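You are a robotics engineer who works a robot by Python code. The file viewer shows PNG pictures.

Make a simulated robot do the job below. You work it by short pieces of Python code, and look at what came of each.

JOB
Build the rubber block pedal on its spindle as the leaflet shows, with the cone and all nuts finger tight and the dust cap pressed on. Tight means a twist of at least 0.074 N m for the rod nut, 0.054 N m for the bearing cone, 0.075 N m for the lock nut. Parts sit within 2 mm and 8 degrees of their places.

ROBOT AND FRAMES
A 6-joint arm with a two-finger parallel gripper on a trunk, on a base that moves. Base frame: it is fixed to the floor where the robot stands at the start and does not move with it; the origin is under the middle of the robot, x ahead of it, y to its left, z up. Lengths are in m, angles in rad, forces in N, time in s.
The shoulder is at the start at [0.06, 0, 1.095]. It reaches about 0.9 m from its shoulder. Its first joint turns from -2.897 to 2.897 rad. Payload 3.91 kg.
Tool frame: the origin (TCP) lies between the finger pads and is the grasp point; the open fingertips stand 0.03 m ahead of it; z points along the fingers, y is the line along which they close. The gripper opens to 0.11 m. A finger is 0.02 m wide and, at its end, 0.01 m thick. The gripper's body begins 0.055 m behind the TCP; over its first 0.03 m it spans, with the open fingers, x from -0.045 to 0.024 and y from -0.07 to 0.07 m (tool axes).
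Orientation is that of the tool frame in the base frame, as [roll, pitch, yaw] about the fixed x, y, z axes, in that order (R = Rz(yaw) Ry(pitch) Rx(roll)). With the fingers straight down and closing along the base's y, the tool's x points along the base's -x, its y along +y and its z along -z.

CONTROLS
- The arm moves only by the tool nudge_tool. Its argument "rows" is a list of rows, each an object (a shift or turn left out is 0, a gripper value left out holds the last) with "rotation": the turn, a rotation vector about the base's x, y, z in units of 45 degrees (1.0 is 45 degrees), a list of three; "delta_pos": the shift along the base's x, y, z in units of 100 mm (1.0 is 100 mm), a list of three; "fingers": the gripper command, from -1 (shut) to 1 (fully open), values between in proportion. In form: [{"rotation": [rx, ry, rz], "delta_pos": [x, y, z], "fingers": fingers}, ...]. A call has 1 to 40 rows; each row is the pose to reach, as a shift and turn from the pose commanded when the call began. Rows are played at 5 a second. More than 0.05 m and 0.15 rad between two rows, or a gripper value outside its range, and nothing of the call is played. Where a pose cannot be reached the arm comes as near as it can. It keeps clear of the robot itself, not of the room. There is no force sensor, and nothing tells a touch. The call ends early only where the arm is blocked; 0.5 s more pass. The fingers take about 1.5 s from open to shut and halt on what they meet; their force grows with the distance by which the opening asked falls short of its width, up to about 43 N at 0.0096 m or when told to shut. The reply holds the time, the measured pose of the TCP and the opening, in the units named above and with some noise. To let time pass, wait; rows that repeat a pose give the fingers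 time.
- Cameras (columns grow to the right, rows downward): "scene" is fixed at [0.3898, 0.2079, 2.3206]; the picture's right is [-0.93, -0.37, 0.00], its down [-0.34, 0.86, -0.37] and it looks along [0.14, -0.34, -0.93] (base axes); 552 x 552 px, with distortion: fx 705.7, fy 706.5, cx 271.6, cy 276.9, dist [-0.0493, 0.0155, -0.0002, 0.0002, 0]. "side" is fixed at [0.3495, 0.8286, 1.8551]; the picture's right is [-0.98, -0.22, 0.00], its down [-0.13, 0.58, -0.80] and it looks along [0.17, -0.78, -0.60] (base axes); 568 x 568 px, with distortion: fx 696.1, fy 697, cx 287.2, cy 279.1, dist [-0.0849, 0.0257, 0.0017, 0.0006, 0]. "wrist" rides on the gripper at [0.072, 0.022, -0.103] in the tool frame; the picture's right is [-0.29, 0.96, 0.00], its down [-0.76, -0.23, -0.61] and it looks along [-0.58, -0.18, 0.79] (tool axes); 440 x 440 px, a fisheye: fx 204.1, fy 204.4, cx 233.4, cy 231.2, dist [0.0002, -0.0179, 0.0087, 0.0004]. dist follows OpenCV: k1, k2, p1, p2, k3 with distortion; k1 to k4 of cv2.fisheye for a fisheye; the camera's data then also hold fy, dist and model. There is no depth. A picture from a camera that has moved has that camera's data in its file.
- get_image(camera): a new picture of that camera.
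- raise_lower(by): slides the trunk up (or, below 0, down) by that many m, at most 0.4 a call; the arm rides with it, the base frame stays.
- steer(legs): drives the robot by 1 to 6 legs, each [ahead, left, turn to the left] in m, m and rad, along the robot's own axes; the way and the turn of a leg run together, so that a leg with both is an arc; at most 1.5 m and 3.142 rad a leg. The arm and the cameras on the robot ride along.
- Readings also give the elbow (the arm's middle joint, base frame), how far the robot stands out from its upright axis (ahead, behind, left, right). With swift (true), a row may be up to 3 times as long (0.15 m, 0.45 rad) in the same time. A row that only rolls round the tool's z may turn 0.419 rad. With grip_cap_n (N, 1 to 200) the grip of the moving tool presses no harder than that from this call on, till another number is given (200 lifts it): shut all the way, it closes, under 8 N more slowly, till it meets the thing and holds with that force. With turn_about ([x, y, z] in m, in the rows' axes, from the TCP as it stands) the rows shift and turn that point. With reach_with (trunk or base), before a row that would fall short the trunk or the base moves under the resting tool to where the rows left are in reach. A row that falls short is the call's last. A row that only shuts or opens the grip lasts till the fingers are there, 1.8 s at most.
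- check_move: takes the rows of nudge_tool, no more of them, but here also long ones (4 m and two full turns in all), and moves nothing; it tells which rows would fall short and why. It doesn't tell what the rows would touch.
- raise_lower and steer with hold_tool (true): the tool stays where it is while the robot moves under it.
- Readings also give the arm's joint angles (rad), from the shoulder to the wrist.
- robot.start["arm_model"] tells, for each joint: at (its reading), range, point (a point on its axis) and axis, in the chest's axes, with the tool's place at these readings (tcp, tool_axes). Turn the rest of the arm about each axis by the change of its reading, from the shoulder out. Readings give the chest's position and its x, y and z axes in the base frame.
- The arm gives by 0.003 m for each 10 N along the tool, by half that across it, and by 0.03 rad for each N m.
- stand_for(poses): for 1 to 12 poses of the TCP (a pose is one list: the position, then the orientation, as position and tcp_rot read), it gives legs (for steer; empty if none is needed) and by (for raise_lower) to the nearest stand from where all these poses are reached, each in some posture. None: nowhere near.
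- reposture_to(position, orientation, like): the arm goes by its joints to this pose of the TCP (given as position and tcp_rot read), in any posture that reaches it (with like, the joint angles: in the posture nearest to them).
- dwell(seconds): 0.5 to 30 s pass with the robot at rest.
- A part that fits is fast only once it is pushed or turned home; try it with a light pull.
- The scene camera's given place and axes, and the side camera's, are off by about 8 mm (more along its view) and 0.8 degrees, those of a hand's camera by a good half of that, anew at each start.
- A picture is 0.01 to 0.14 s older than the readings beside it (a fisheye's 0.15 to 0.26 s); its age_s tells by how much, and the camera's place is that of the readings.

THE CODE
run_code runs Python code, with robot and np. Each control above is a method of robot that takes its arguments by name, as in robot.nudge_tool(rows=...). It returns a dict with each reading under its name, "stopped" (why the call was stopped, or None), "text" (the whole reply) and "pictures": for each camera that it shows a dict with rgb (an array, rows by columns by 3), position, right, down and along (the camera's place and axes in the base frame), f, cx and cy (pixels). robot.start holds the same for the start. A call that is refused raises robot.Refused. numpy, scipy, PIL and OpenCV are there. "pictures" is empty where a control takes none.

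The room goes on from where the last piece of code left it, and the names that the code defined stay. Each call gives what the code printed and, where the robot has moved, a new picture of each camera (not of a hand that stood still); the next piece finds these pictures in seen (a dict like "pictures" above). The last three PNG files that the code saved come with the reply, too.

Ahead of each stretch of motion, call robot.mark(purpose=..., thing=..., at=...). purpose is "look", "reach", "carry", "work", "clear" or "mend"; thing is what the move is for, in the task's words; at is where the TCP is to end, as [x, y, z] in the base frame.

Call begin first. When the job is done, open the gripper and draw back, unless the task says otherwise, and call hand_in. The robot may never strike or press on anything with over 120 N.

Request:
begin()

```text
The code runs in /workdir/runs/start0.
clock: 0.0
position: [0.2483, 0.233, 1.1997]
tcp_rot: [3.141, 0.001, -3.141]
width: 0.11
joint angles: [-0.888, -0.014, 0.0, 1.651, 0.002, 1.503, 0.888]
elbow: [0.0375, -0.0266, 1.4552]
trunk travel left (down, up): [-0.535, 0.055]
robot x, y, heading: [0.0, 0.0005, 0.002]
stands out: [0.302, 0.296, 0.303, 0.296]
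chest position: [-0.0013, 0.0009, 1.0937]
chest axes: [[1.0, 0.0, 0.0], [0.0, 1.0, -0.0007], [0.0, 0.0007, 1.0]]
at 0 s; pictures: scene, wrist, side
```

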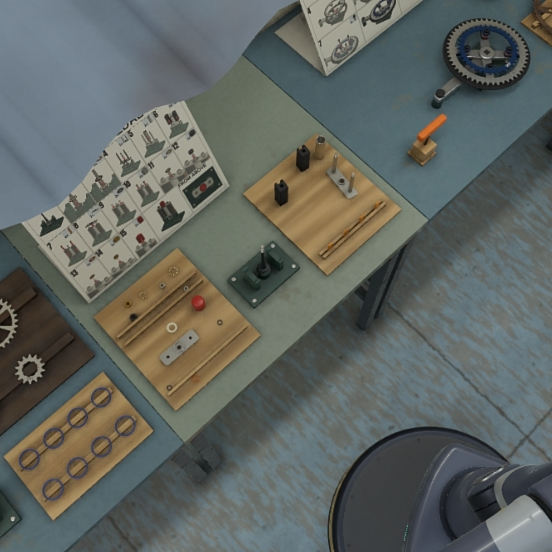

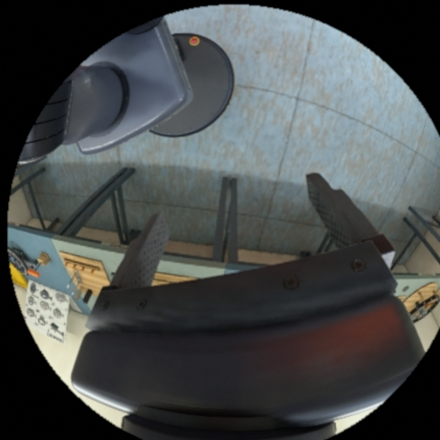

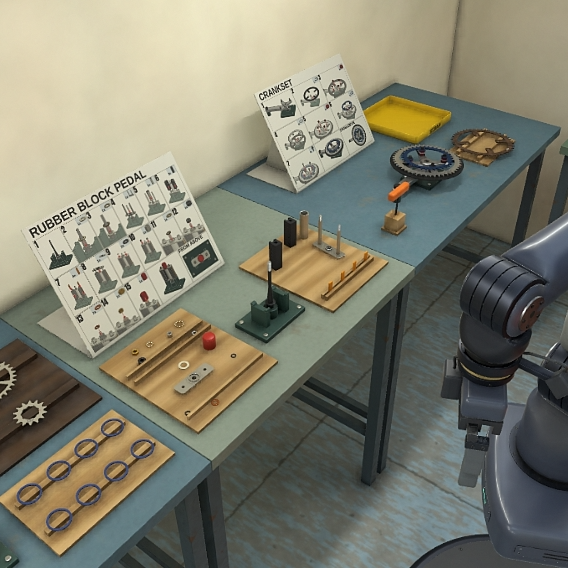

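```python
import cv2, os
from PIL import Image
print(robot.start.keys())
print(robot.start['arm_model'])
print({k:v for k,v in robot.start.items() if k not in('pictures','arm_model')})
P=robot.start['pictures']
for k,v in P.items():
    print(k,{a:b for a,b in v.items() if a!='rgb'})
def crop(img,x0,y0,x1,y1,s,name):
    c=img[y0:y1,x0:x1]
    c=cv2.resize(c,None,fx=s,fy=s,interpolation=cv2.INTER_CUBIC)
    Image.fromarray(c).save(name)
crop(P['side']['rgb'],10,140,240,370,5,'a.png')
crop(P['scene']['rgb'],10,90,240,320,5,'b.png')
crop(P['side']['rgb'],90,190,400,440,4,'c.png')
```

```text
dict_keys(['stopped', 'text', 'clock', 'position', 'tcp_rot', 'width', 'joint angles', 'elbow', 'trunk travel left (down, up)', 'robot x, y, heading', 'stands out', 'chest position', 'chest axes', 'pictures', 'arm_model'])
{'at': [-0.8882, -0.01361, 0.0, 1.65161, 0.0014, 1.50343, 0.88785], 'range': [[-2.86234, 2.86234], [-1.46608, 2.05949], [0.0, 0.0], [0.03491, 2.6529], [-2.86234, 2.86234], [-2.00713, 2.00713], [-3.00197, 3.00197]], 'point': [[0.06, -0.0007, -0.1655], [0.06, -0.0008, 0.0002], [0.0591, -0.002, 0.1093], [0.038, -0.0282, 0.3637], [0.1044, 0.0535, 0.3266], [0.2482, 0.2304, 0.3114], [0.2481, 0.2306, 0.2414]], 'axis': [[0.0, 0.0007, -1.0], [-0.776, 0.6308, 0.0005], [0.0, 0.0, 0.0], [-0.776, 0.6308, 0.0005], [0.6293, 0.7743, -0.0665], [-0.7759, 0.6308, 0.0019], [-0.0009, 0.0019, -1.0]], 'slides': [False, False, False, False, False, False, False], 'tcp': [0.248, 0.2308, 0.1064], 'tool_axes': [[-1.0, -0.0002, 0.0009], [-0.0002, 1.0, 0.0019], [-0.0009, 0.0019, -1.0]]}
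{'stopped': None, 'text': 'clock: 0.0\nposition: [0.2483, 0.233, 1.1997]\ntcp_rot: [3.141, 0.001, -3.141]\nwidth: 0.11\njoint angles: [-0.888, -0.014, 0.0, 1.651, 0.002, 1.503, 0.888]\nelbow: [0.0375, -0.0266, 1.4552]\ntrunk travel left (down, up): [-0.535, 0.055]\nrobot x, y, heading: [0.0, 0.0005, 0.002]\nstands out: [0.302, 0.296, 0.303, 0.296]\nchest position: [-0.0013, 0.0009, 1.0937]\nchest axes: [[1.0, 0.0, 0.0], [0.0, 1.0, -0.0007], [0.0, 0.0007, 1.0]]', 'clock': 0.0, 'position': [0.2483, 0.233, 1.1997], 'tcp_rot': [3.141, 0.001, -3.141], 'width': 0.11, 'joint angles': [-0.888, -0.014, 0.0, 1.651, 0.002, 1.503, 0.888], 'elbow': [0.0375, -0.0266, 1.4552], 'trunk travel left (down, up)': [-0.535, 0.055], 'robot x, y, heading': [0.0, 0.0005, 0.002], 'stands out': [0.302, 0.296, 0.303, 0.296], 'chest position': [-0.0013, 0.0009, 1.0937], 'chest axes': [[1.0, 0.0, 0.0], [0.0, 1.0, -0.0007], [0.0, 0.0007, 1.0]]}
scene {'position': array([0.3898, 0.2079, 2.3206]), 'right': array([-0.93  , -0.3677,  0.    ]), 'down': array([-0.3419,  0.8648, -0.3677]), 'along': array([ 0.1352, -0.342 , -0.9299]), 'f': 705.7, 'cx': 271.6, 'cy': 276.9, 'fy': 706.5, 'dist': array([-0.0493,  0.0155, -0.0002,  0.0002,  0.    ]), 'model': 'radial', 'age_s': 0.117}
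wrist {'position': array([0.1749, 0.2544, 1.302 ]), 'right': array([ 2.911e-01,  9.567e-01, -4.000e-04]), 'down': array([ 0.7609, -0.2313,  0.6062]), 'along': array([ 0.5799, -0.1768, -0.7953]), 'f': 204.1, 'cx': 233.4, 'cy': 231.2, 'fy': 204.4, 'dist': array([ 0.0002, -0.0179,  0.0087,  0.0004]), 'model': 'fisheye', 'age_s': 0.18}
side {'position': array([0.3495, 0.8286, 1.8551]), 'right': array([-0.9761, -0.2174,  0.    ]), 'down': array([-0.1296,  0.5817, -0.8031]), 'along': array([ 0.1746, -0.7838, -0.5959]), 'f': 696.1, 'cx': 287.2, 'cy': 279.1, 'fy': 697.0, 'dist': array([-0.0849,  0.0257,  0.0017,  0.0006,  0.    ]), 'model': 'radial', 'age_s': 0.095}
at 0 s; pictures: a.png, b.png, c.png
```

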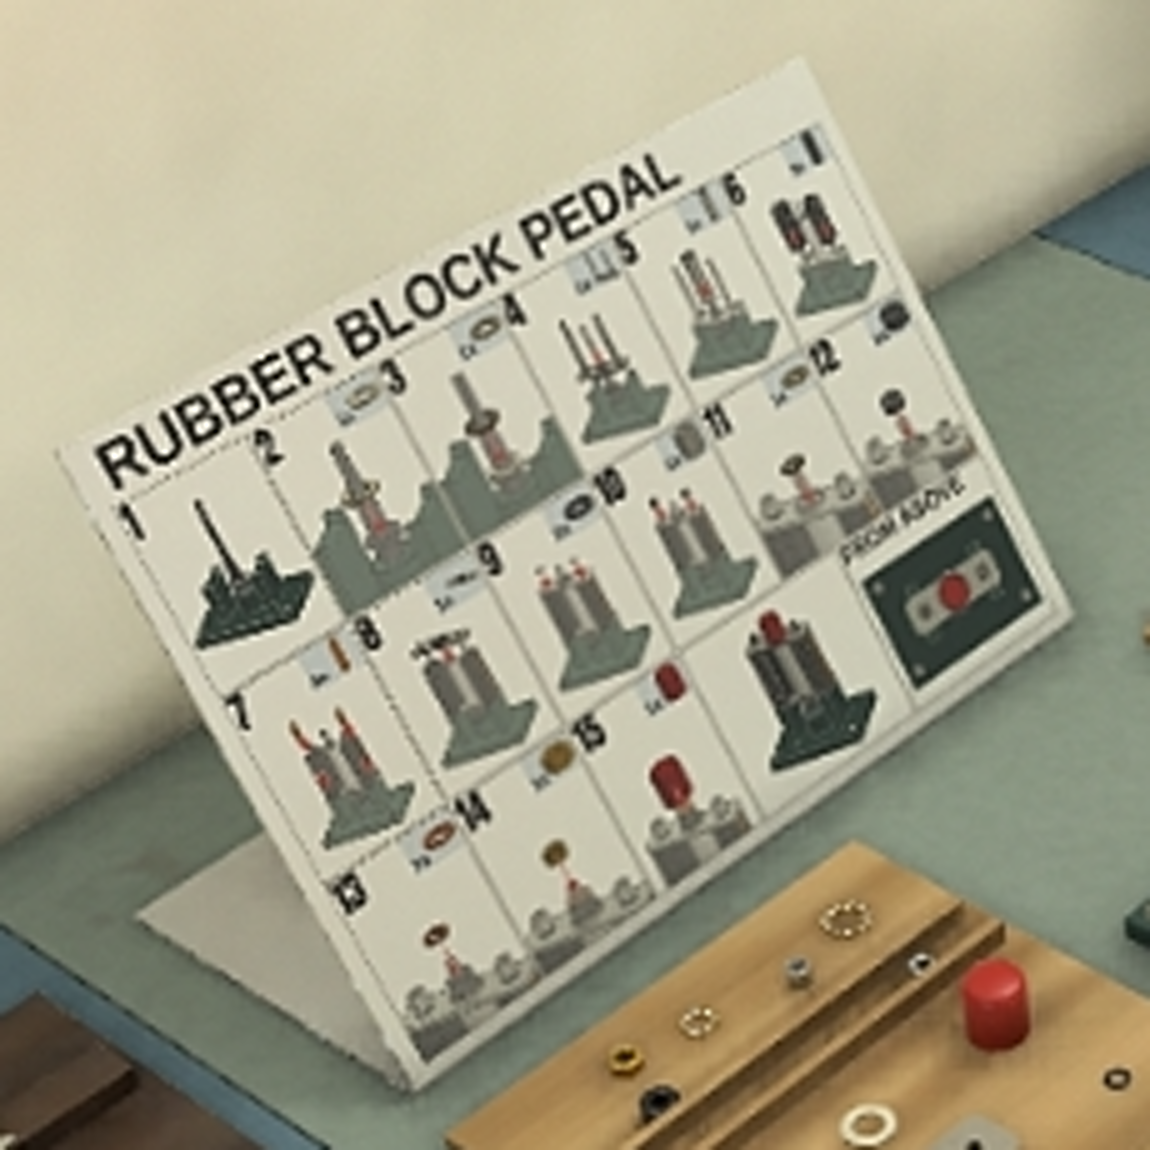

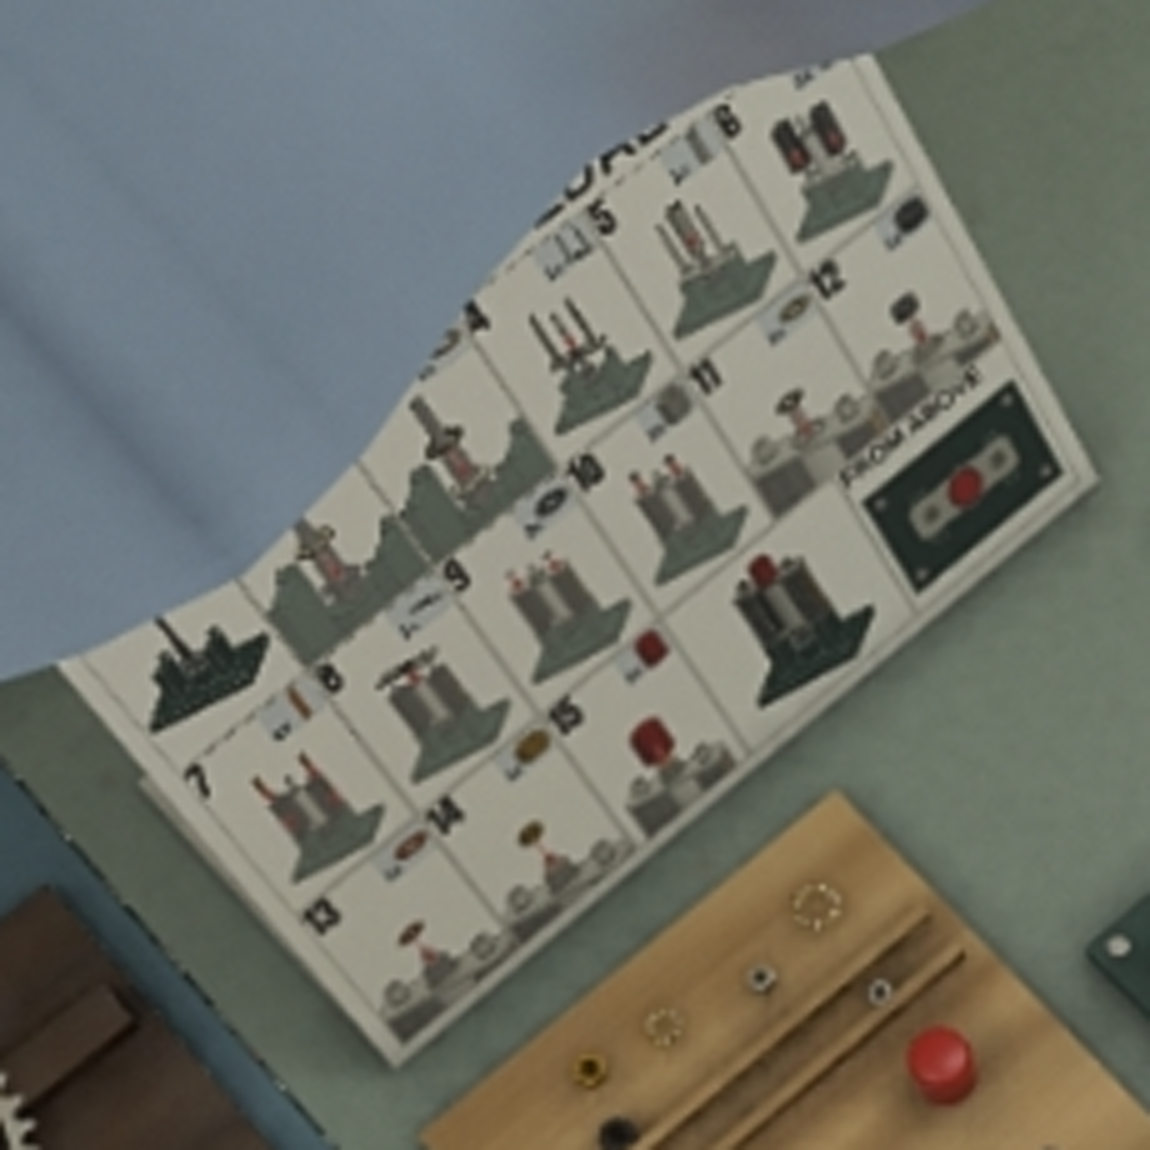

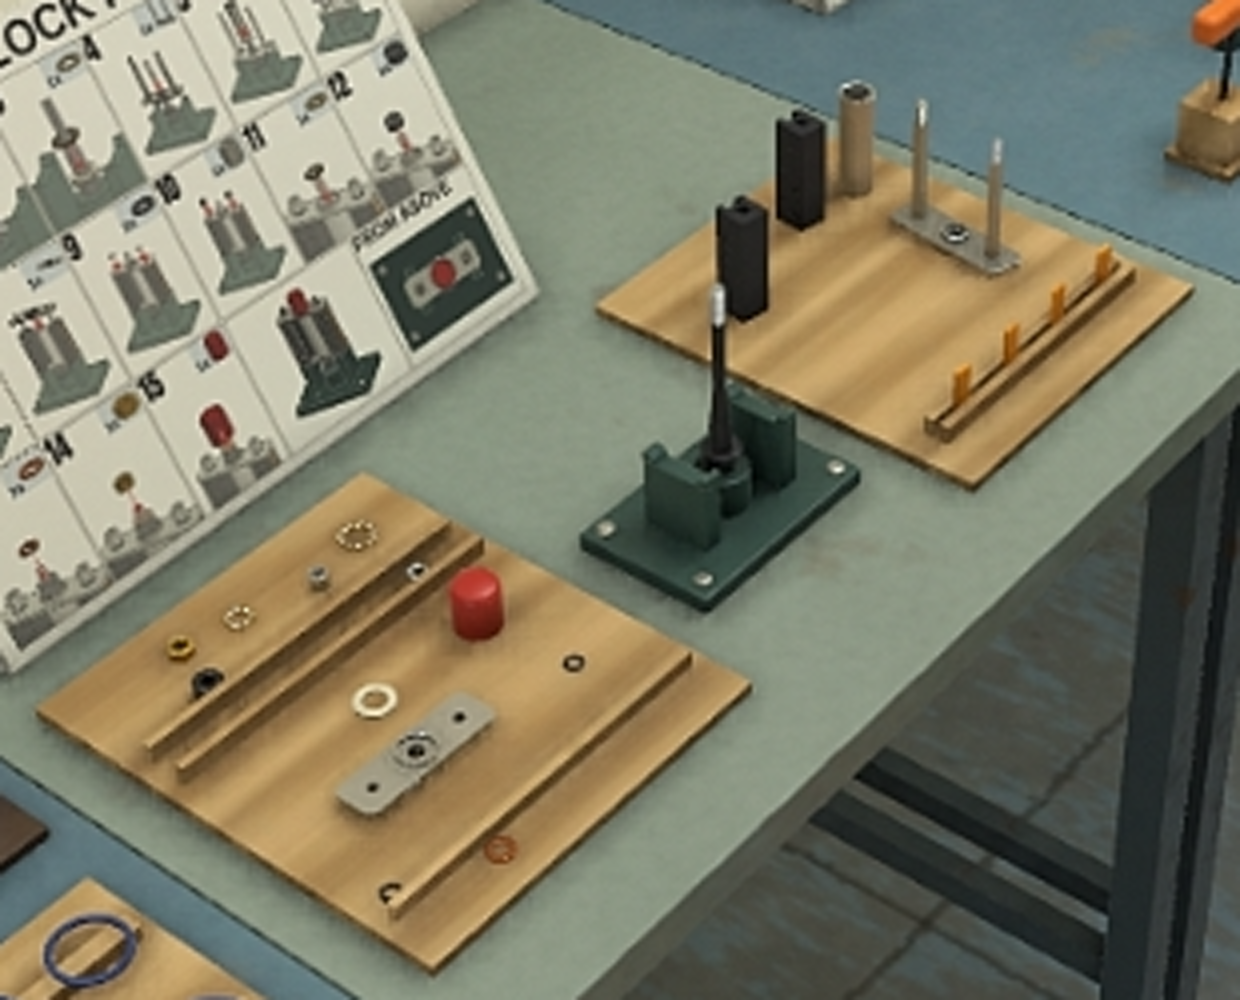

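```python
def avg(cam,n=12):
    acc=[]
    for i in range(n):
        r=robot.get_image(camera=cam)
        p=r['pictures'][cam]
        acc.append(p['rgb'].astype(np.float32))
    p=dict(p); p['rgb']=np.mean(acc,0); p['stack']=acc
    return p
S0=avg('side',16); C0=avg('scene',16)
print(np.std(S0['stack'],0).mean(), np.std(C0['stack'],0).mean())
def crop(img,x0,y0,x1,y1,s,name=None,gain=1.0,gamma=1.0,sharp=0):
    c=img[y0:y1,x0:x1].astype(np.float32)
    c=cv2.resize(c,None,fx=s,fy=s,interpolation=cv2.INTER_LANCZOS4)
    if sharp: c=c+sharp*(c-cv2.GaussianBlur(c,(0,0),s*1.0))
    c=(np.clip(c*gain/255,0,1)**gamma*255).astype(np.uint8)
    if name: Image.fromarray(c).save(name)
    return c
# rectify leaflet
def rect(img,src,W=1500,H=1000):
    M=cv2.getPerspectiveTransform(np.float32(src),np.float32([[0,0],[W,0],[W,H],[0,H]]))
    c=cv2.warpPerspective(img,M,(W,H),flags=cv2.INTER_LANCZOS4)
    c=c+0.8*(c-cv2.GaussianBlur(c,(0,0),8))
    return np.clip(c,0,255).astype(np.uint8)
src=np.array([[55,450],[805,55],[1075,615],[415,1090]])/5+[10,140]-0.4
Image.fromarray(rect(S0['rgb'],src)).save('a.png')
crop(S0['rgb'],95,300,285,440,7,'b.png',sharp=0.6)
crop(S0['rgb'],230,200,395,345,8,'c.png',sharp=0.6)
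print(robot.get_image(camera='side')['text'])
```

```text
0.7524492 0.72933316
taken
at 0 s; pictures: a.png, b.png, c.png
```

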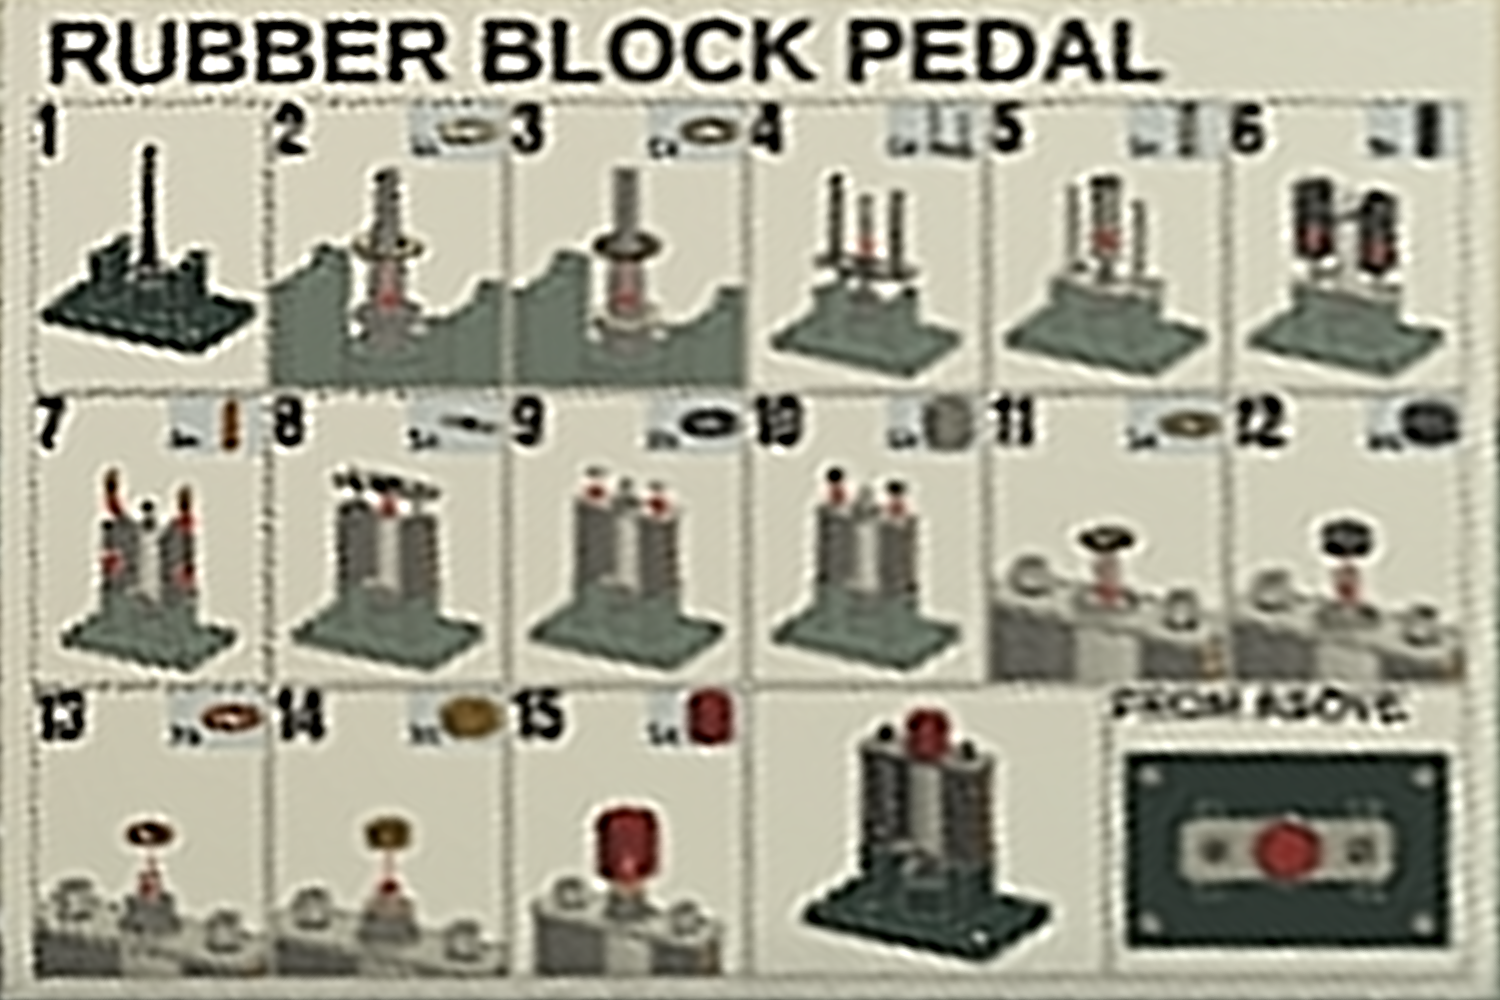

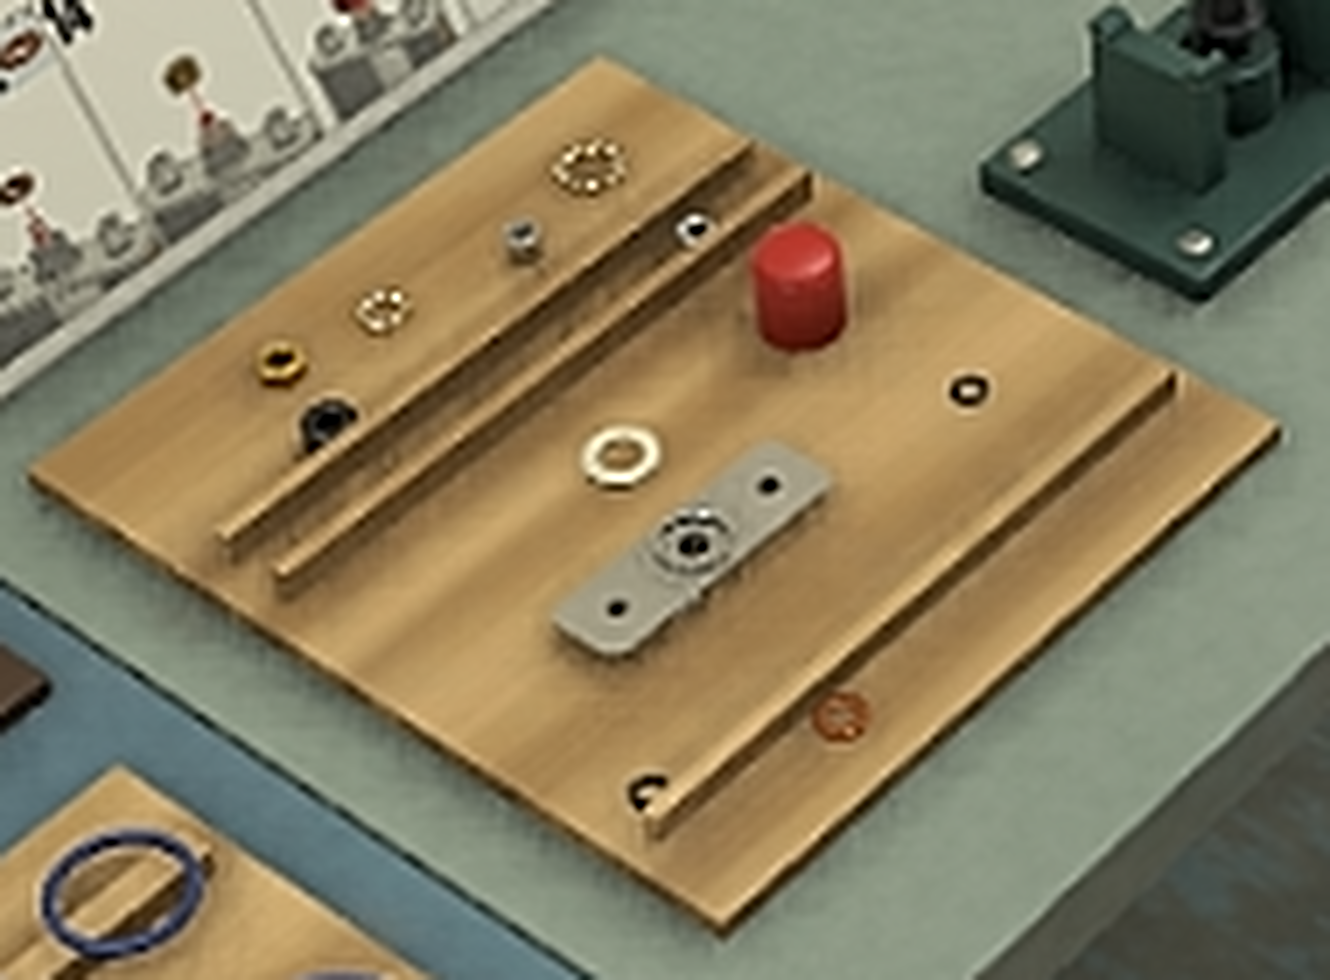

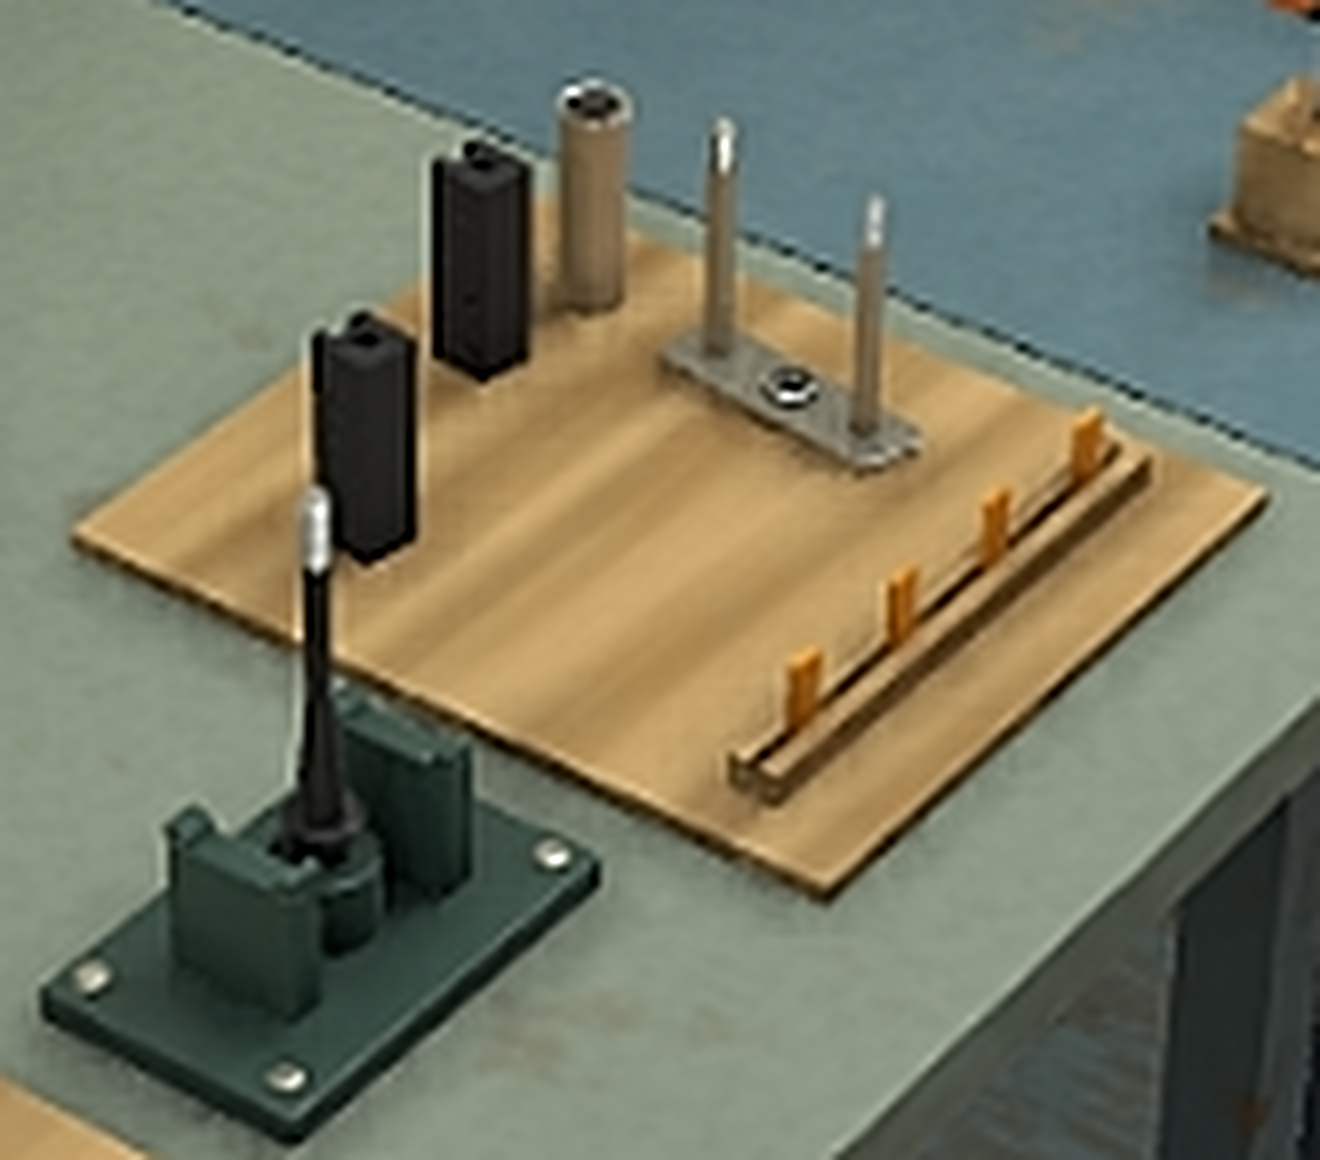

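```python
from scipy.spatial.transform import Rotation as Rot
from scipy.optimize import least_squares
def camR(c):
    R=np.array([c['right'],c['down'],c['along']],float)
    U,_,Vt=np.linalg.svd(R); return U@Vt
def proj_cam(c,Xc):
    Xc=np.atleast_2d(Xc)
    d=c['dist']
    if c['model']=='fisheye':
        r=np.hypot(Xc[:,0],Xc[:,1]); th=np.arctan2(r,Xc[:,2])
        td=th*(1+d[0]*th**2+d[1]*th**4+d[2]*th**6+d[3]*th**8)
        s=td/np.maximum(r,1e-12)
        x=Xc[:,0]*s;y=Xc[:,1]*s
    else:
        a=Xc[:,0]/Xc[:,2];b=Xc[:,1]/Xc[:,2];r2=a*a+b*b
        k=1+d[0]*r2+d[1]*r2**2+d[4]*r2**3
        x=a*k+2*d[2]*a*b+d[3]*(r2+2*a*a); y=b*k+d[2]*(r2+2*b*b)+2*d[3]*a*b
    return np.stack([c['f']*x+c['cx'],c['fy']*y+c['cy']],1)
def proj(c,X):
    X=np.atleast_2d(np.array(X,float))
    return proj_cam(c,(X-c['position'])@camR(c).T)
def ray_cam(c,uv):
    uv=np.atleast_2d(np.array(uv,float)); d=c['dist']
    x=(uv[:,0]-c['cx'])/c['f'];y=(uv[:,1]-c['cy'])/c['fy']
    if c['model']=='fisheye':
        td=np.hypot(x,y); th=td.copy()
        for i in range(20): th=td/(1+d[0]*th**2+d[1]*th**4+d[2]*th**6+d[3]*th**8)
        s=np.sin(th)/np.maximum(td,1e-12)
        v=np.stack([x*s,y*s,np.cos(th)],1)
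    else:
        a=x.copy();b=y.copy()
        for i in range(20):
            r2=a*a+b*b;k=1+d[0]*r2+d[1]*r2**2+d[4]*r2**3
            a,b=(x-2*d[2]*a*b-d[3]*(r2+2*a*a))/k,(y-d[2]*(r2+2*b*b)-2*d[3]*a*b)/k
        v=np.stack([a,b,np.ones_like(a)],1)
    return v/np.linalg.norm(v,axis=1,keepdims=True)
def ray(c,uv): return ray_cam(c,uv)@camR(c)
def onz(c,uv,z):
    v=ray(c,uv); t=(z-c['position'][2])/v[:,2]
    return np.squeeze(c['position']+v*t[:,None])
def tri(obs):
    A=np.zeros((3,3));b=np.zeros(3)
    for c,uv in obs:
        v=ray(c,uv)[0];M=np.eye(3)-np.outer(v,v);A+=M;b+=M@c['position']
    X=np.linalg.solve(A,b)
    return X,[np.round(proj(c,X)[0]-uv,2) for c,uv in obs]
np.set_printoptions(precision=4,suppress=True,linewidth=160)
crop(C0['rgb'],90,240,270,415,7,'a.png',sharp=0.6)
crop(C0['rgb'],220,125,405,315,7,'b.png',sharp=0.6)
```

```text
at 0 s; pictures: a.png, b.png
```

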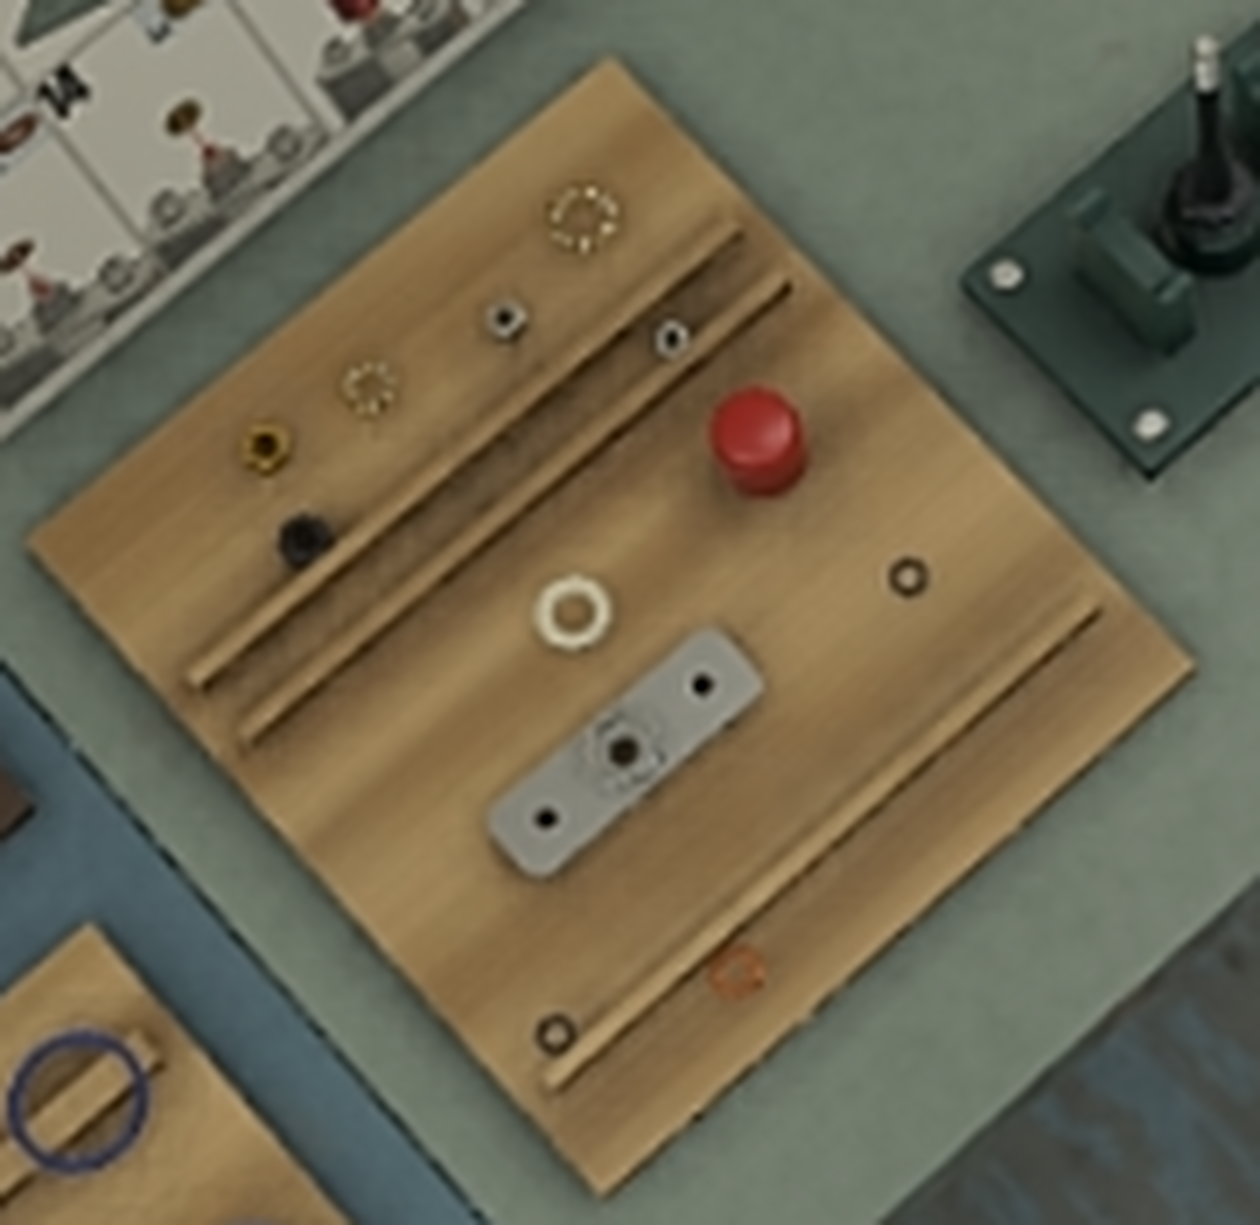

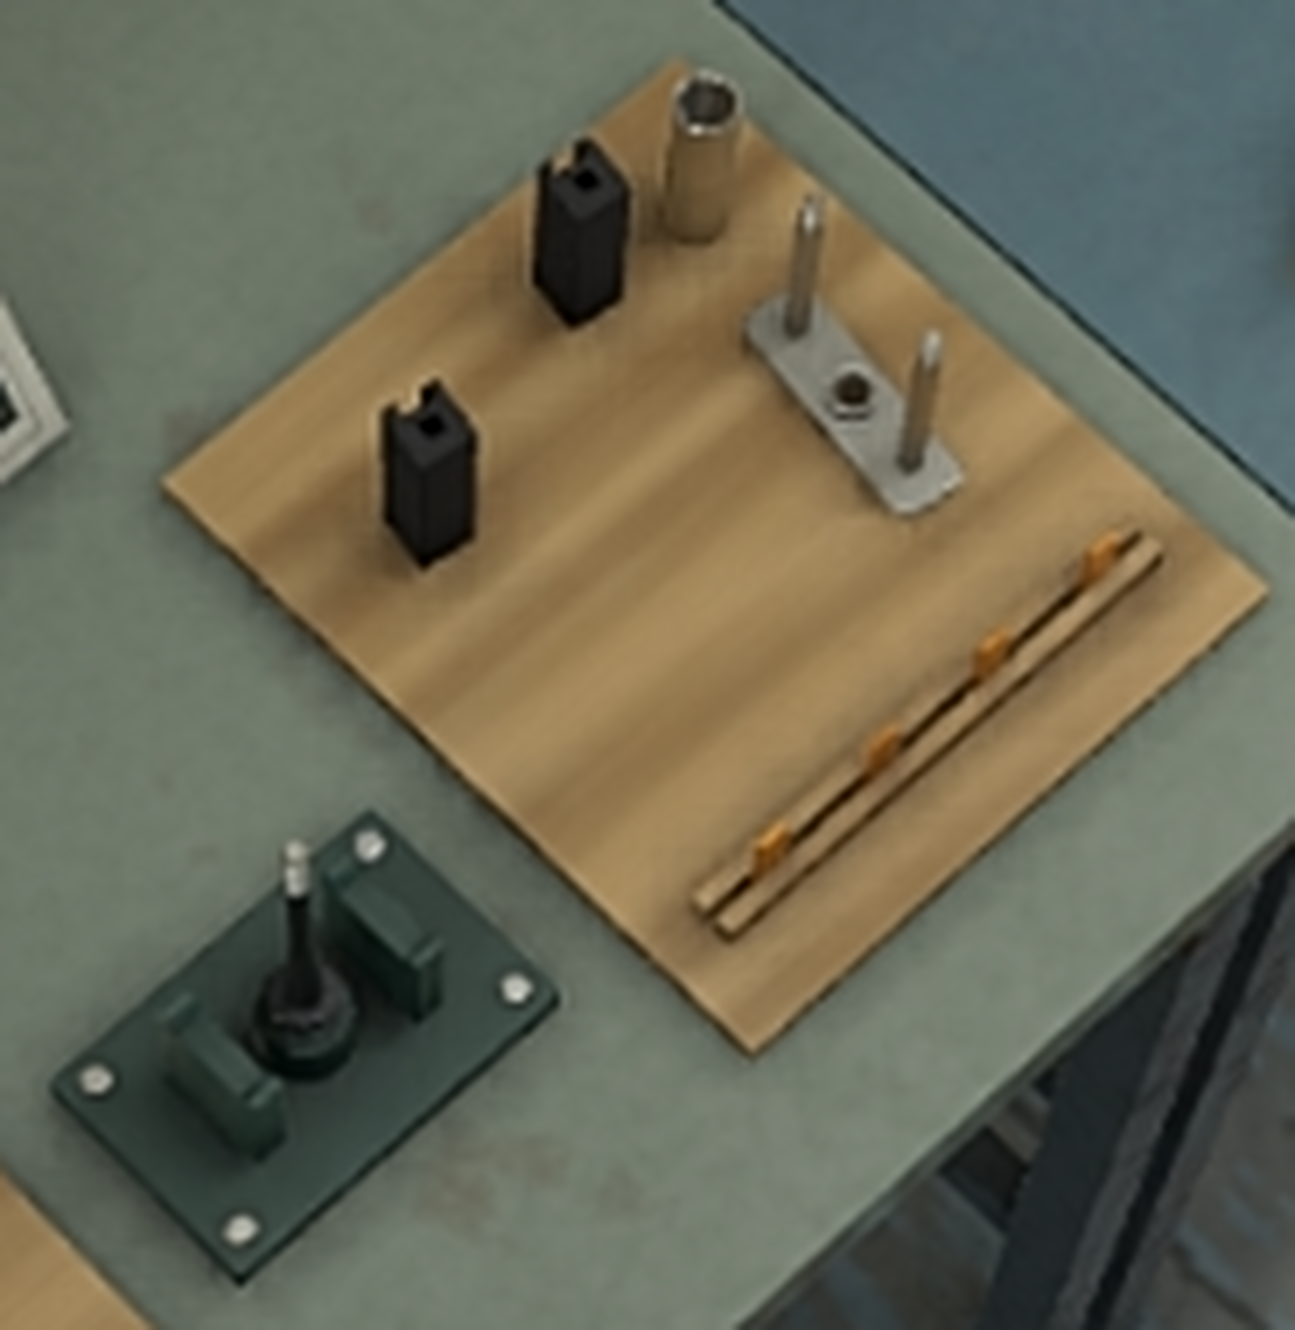

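```python
def uc(X,Y,x0,y0,s): return np.array([x0+(X+.5)/s-.5,y0+(Y+.5)/s-.5])
ca=lambda X,Y:uc(X,Y,90,240,7); cb=lambda X,Y:uc(X,Y,220,125,7)
sa=lambda X,Y:uc(X,Y,95,300,7); sb=lambda X,Y:uc(X,Y,230,200,8)
FIX={
'bigret':(ca(584,218),sa(590,167)),
'nutA':(ca(505,318),sa(523,234)),
'nutB':(ca(671,339),sa(695,229)),
'smallret':(ca(370,387),sa(383,310)),
'lock':(ca(265,445),sa(281,360)),
'cone':(ca(303,539),sa(328,421)),
'cap':(ca(756,431),sa(797,255)),
'seal':(ca(572,612),sa(621,455)),
'washA':(ca(908,577),sa(969,390)),
'washB':(ca(555,1034),sa(650,793)),
'tab':(ca(737,972),sa(840,716)),
'oh1':(ca(702,685),sa(769,485)),
'oh2':(ca(546,819),sa(617,608)),
'ohc':(ca(623,751),sa(693,544)),
'b1c1':(ca(610,57),sa(600,57)),
'b1c2':(ca(27,543),sa(27,472)),
'b1c3':(ca(603,1195),sa(722,925)),
'b1c4':(ca(1194,664),sa(1281,425)),
'scr1':(cb(96,1080),sb(91,974)),
'scr2':(cb(240,1229),sb(286,1076)),
'scr3':(cb(515,989),sb(552,853)),
'sptop':(cb(296,851),sb(316,494)),
'barrel':(cb(707,102),sb(594,103)),
'blk1':(cb(430,426),sb(367,339)),
'blk2':(cb(586,179),sb(484,164)),
'rod1':(cb(812,201),sb(724,122)),
'rod2':(cb(932,336),sb(877,199)),
'ipc':(cb(852,389),sb(792,381)),
'b2c1':(cb(162,484),sb(72,532)),
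'b2c2':(cb(752,1053),sb(826,890)),
'b2c3':(cb(1268,591),sb(1268,490)),
'ref1':(cb(772,838),sb(806,657)),
'ref2':(cb(883,740),sb(903,574)),
'ref3':(cb(993,643),sb(997,494)),
'ref4':(cb(1102,546),sb(1090,415)),
'rail1a':(ca(195,677),sa(224,531)),
'rail1b':(ca(735,225),sa(747,140)),
'rail2a':(ca(245,733),sa(280,570)),
'rail2b':(ca(785,278),sa(805,168)),
'rail3a':(ca(550,1080),sa(652,815)),
'rail3b':(ca(1095,602),sa(1170,370)),
}
X0={}
for k,(a,b) in FIX.items():
    X,e=tri([(C0,a),(S0,b)]); X0[k]=X; print(k,X,e)
```

```text
bigret [ 0.8217 -0.2563  0.8706] [array([-5.38, -1.  ]), array([5.51, 0.71])]
nutA [ 0.8282 -0.2143  0.8775] [array([-5.22, -0.94]), array([5.39, 0.7 ])]
nutB [ 0.7767 -0.2267  0.8788] [array([-5.31, -1.02]), array([5.49, 0.68])]
smallret [ 0.8605 -0.1795  0.8704] [array([-5.46, -0.92]), array([5.69, 0.75])]
lock [ 0.8814 -0.1494  0.8726] [array([-5.25, -0.84]), array([5.49, 0.74])]
cone [ 0.8563 -0.1254  0.8751] [array([-5.32, -0.86]), array([5.62, 0.73])]
cap [ 0.7356 -0.2037  0.896 ] [array([-5.37, -1.06]), array([5.59, 0.67])]
seal [ 0.7703 -0.1363  0.8698] [array([-5.16, -0.95]), array([5.5 , 0.67])]
washA [ 0.6785 -0.1849  0.8703] [array([-5.18, -1.09]), array([5.49, 0.61])]
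washB [ 0.7203 -0.0149  0.8675] [array([-5.06, -0.92]), array([5.63, 0.64])]
tab [ 0.6775 -0.0521  0.8692] [array([-5.23, -1.03]), array([5.77, 0.64])]
oh1 [ 0.7222 -0.1285  0.8753] [array([-5.14, -1.  ]), array([5.51, 0.64])]
oh2 [ 0.749  -0.0727  0.8746] [array([-5.15, -0.93]), array([5.6 , 0.66])]
ohc [ 0.7358 -0.1005  0.8756] [array([-5.13, -0.96]), array([5.53, 0.65])]
b1c1 [ 0.8378 -0.3109  0.8688] [array([-5.37, -1.02]), array([5.41, 0.71])]
b1c2 [ 0.9391 -0.0942  0.8659] [array([-5.48, -0.75]), array([5.81, 0.78])]
b1c3 [0.6874 0.0235 0.8655] [array([-5.06, -0.94]), array([5.73, 0.63])]
b1c4 [ 0.586  -0.1923  0.8687] [array([-4.99, -1.17]), array([5.33, 0.53])]
scr1 [ 0.6885 -0.2857  0.8773] [array([-5.46, -1.16]), array([5.6 , 0.62])]
scr2 [ 0.6271 -0.2567  0.8772] [array([-5.23, -1.18]), array([5.44, 0.56])]
scr3 [ 0.5766 -0.3627  0.879 ] [array([-5.26, -1.25]), array([5.33, 0.49])]
sptop [ 0.6333 -0.3239  1.0191] [array([-5.55, -1.25]), array([5.48, 0.59])]
barrel [ 0.6226 -0.649   0.9476] [array([-5.6 , -1.29]), array([5.18, 0.46])]
blk1 [ 0.6626 -0.5058  0.9456] [array([-5.45, -1.24]), array([5.21, 0.54])]
blk2 [ 0.6491 -0.6083  0.9461] [array([-5.6 , -1.28]), array([5.22, 0.5 ])]
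rod1 [ 0.5756 -0.6144  0.9676] [array([-5.62, -1.31]), array([5.22, 0.42])]
rod2 [ 0.5237 -0.583   0.9664] [array([-5.44, -1.31]), array([5.11, 0.36])]
ipc [ 0.5496 -0.6022  0.8842] [array([-5.32, -1.27]), array([5.06, 0.39])]
b2c1 [ 0.7515 -0.4909  0.8721] [array([-5.37, -1.16]), array([5.21, 0.61])]
b2c2 [ 0.5003 -0.373   0.8711] [array([-5.34, -1.34]), array([5.43, 0.43])]
b2c3 [ 0.3987 -0.5854  0.8779] [array([-5.42, -1.38]), array([5.22, 0.26])]
ref1 [ 0.5167 -0.428   0.9095] [array([-5.45, -1.34]), array([5.41, 0.42])]
ref2 [ 0.4957 -0.4722  0.9106] [array([-5.5 , -1.36]), array([5.39, 0.39])]
ref3 [ 0.4745 -0.5168  0.9116] [array([-5.54, -1.37]), array([5.37, 0.35])]
ref4 [ 0.453  -0.5617  0.9131] [array([-5.44, -1.35]), array([5.22, 0.31])]
rail1a [ 0.8663 -0.0723  0.8791] [array([-5.28, -0.79]), array([5.66, 0.73])]
rail1b [ 0.7735 -0.2687  0.8804] [array([-5.37, -1.05]), array([5.49, 0.68])]
rail2a [ 0.8449 -0.0622  0.8782] [array([-5.4 , -0.82]), array([5.83, 0.74])]
rail2b [ 0.751  -0.2574  0.8826] [array([-5.33, -1.06]), array([5.48, 0.66])]
rail3a [ 0.7141 -0.0005  0.8758] [array([-5.08, -0.92]), array([5.68, 0.64])]
rail3b [ 0.6201 -0.1962  0.8801] [array([-5.09, -1.15]), array([5.39, 0.56])]
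at 0 s; pictures: none, as the robot has not moved
```

```python
for i in range(6):
    r=robot.get_image(camera='wrist'); p=r['pictures']['wrist']
    print(p['position'],p['right'],p['along'],p['age_s'])
print(r.keys())
u=np.array([0.905,-0.425,0]);v=np.array([0.425,0.905,0])
for a,b in [((185,442),(213,462)),((428,220),(414,267))]:
    X,e=tri([(C0,np.array(a)),(S0,np.array(b))]); print(X,X@u,X@v,e)
for k,X in X0.items(): print(k,round(X@u,4),round(X@v,4),round(X[2],4))
W0=avg('wrist',8)
crop(W0['rgb'],0,0,440,440,3,'a.png',gamma=0.7)
crop(S0['rgb'],420,240,568,500,5,'b.png',gamma=0.7)
```

```text
[0.1749 0.2544 1.302 ] [ 0.2911  0.9567 -0.0004] [ 0.5799 -0.1768 -0.7953] 0.18
[0.1749 0.2544 1.302 ] [ 0.2911  0.9567 -0.0004] [ 0.5799 -0.1768 -0.7953] 0.18
[0.1749 0.2544 1.302 ] [ 0.2911  0.9567 -0.0004] [ 0.5799 -0.1768 -0.7953] 0.18
[0.1749 0.2544 1.302 ] [ 0.2911  0.9567 -0.0004] [ 0.5799 -0.1768 -0.7953] 0.18
[0.1749 0.2544 1.302 ] [ 0.2911  0.9567 -0.0004] [ 0.5799 -0.1768 -0.7953] 0.18
[0.1749 0.2544 1.302 ] [ 0.2911  0.9567 -0.0004] [ 0.5799 -0.1768 -0.7953] 0.18
dict_keys(['stopped', 'text', 'taken', 'pictures'])
[0.6442 0.074  0.8522] 0.5515699549301153 0.34079002498411315 [array([-4.53, -0.9 ]), array([5.27, 0.57])]
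[ 0.3332 -0.5865  0.869 ] 0.5507777297615977 -0.38920385386120515 [array([-6.01, -1.55]), array([5.81, 0.2 ])]
bigret 0.8526 0.1172 0.8706
nutA 0.8406 0.158 0.8775
nutB 0.7993 0.1249 0.8788
smallret 0.855 0.2032 0.8704
lock 0.8612 0.2394 0.8726
cone 0.8283 0.2504 0.8751
cap 0.7523 0.1283 0.896
seal 0.755 0.204 0.8698
washA 0.6927 0.121 0.8703
washB 0.6582 0.2927 0.8675
tab 0.6352 0.2408 0.8692
oh1 0.7082 0.1906 0.8753
oh2 0.7087 0.2525 0.8746
ohc 0.7086 0.2218 0.8756
b1c1 0.8903 0.0747 0.8688
b1c2 0.8899 0.3138 0.8659
b1c3 0.6121 0.3134 0.8655
b1c4 0.612 0.075 0.8687
scr1 0.7445 0.034 0.8773
scr2 0.6766 0.0342 0.8772
scr3 0.676 -0.0831 0.879
sptop 0.7108 -0.024 1.0191
barrel 0.8392 -0.3228 0.9476
blk1 0.8146 -0.1761 0.9456
blk2 0.8459 -0.2746 0.9461
rod1 0.782 -0.3115 0.9676
rod2 0.7217 -0.305 0.9664
ipc 0.7533 -0.3115 0.8842
b2c1 0.8888 -0.1249 0.8721
b2c2 0.6113 -0.125 0.8711
b2c3 0.6096 -0.3604 0.8779
ref1 0.6495 -0.1677 0.9095
ref2 0.6493 -0.2167 0.9106
ref3 0.6491 -0.266 0.9116
ref4 0.6486 -0.3158 0.9131
rail1a 0.8147 0.3027 0.8791
rail1b 0.8142 0.0856 0.8804
rail2a 0.791 0.3028 0.8782
rail2b 0.7891 0.0862 0.8826
rail3a 0.6464 0.303 0.8758
rail3b 0.6446 0.086 0.8801
at 0 s; pictures: a.png, b.png
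```

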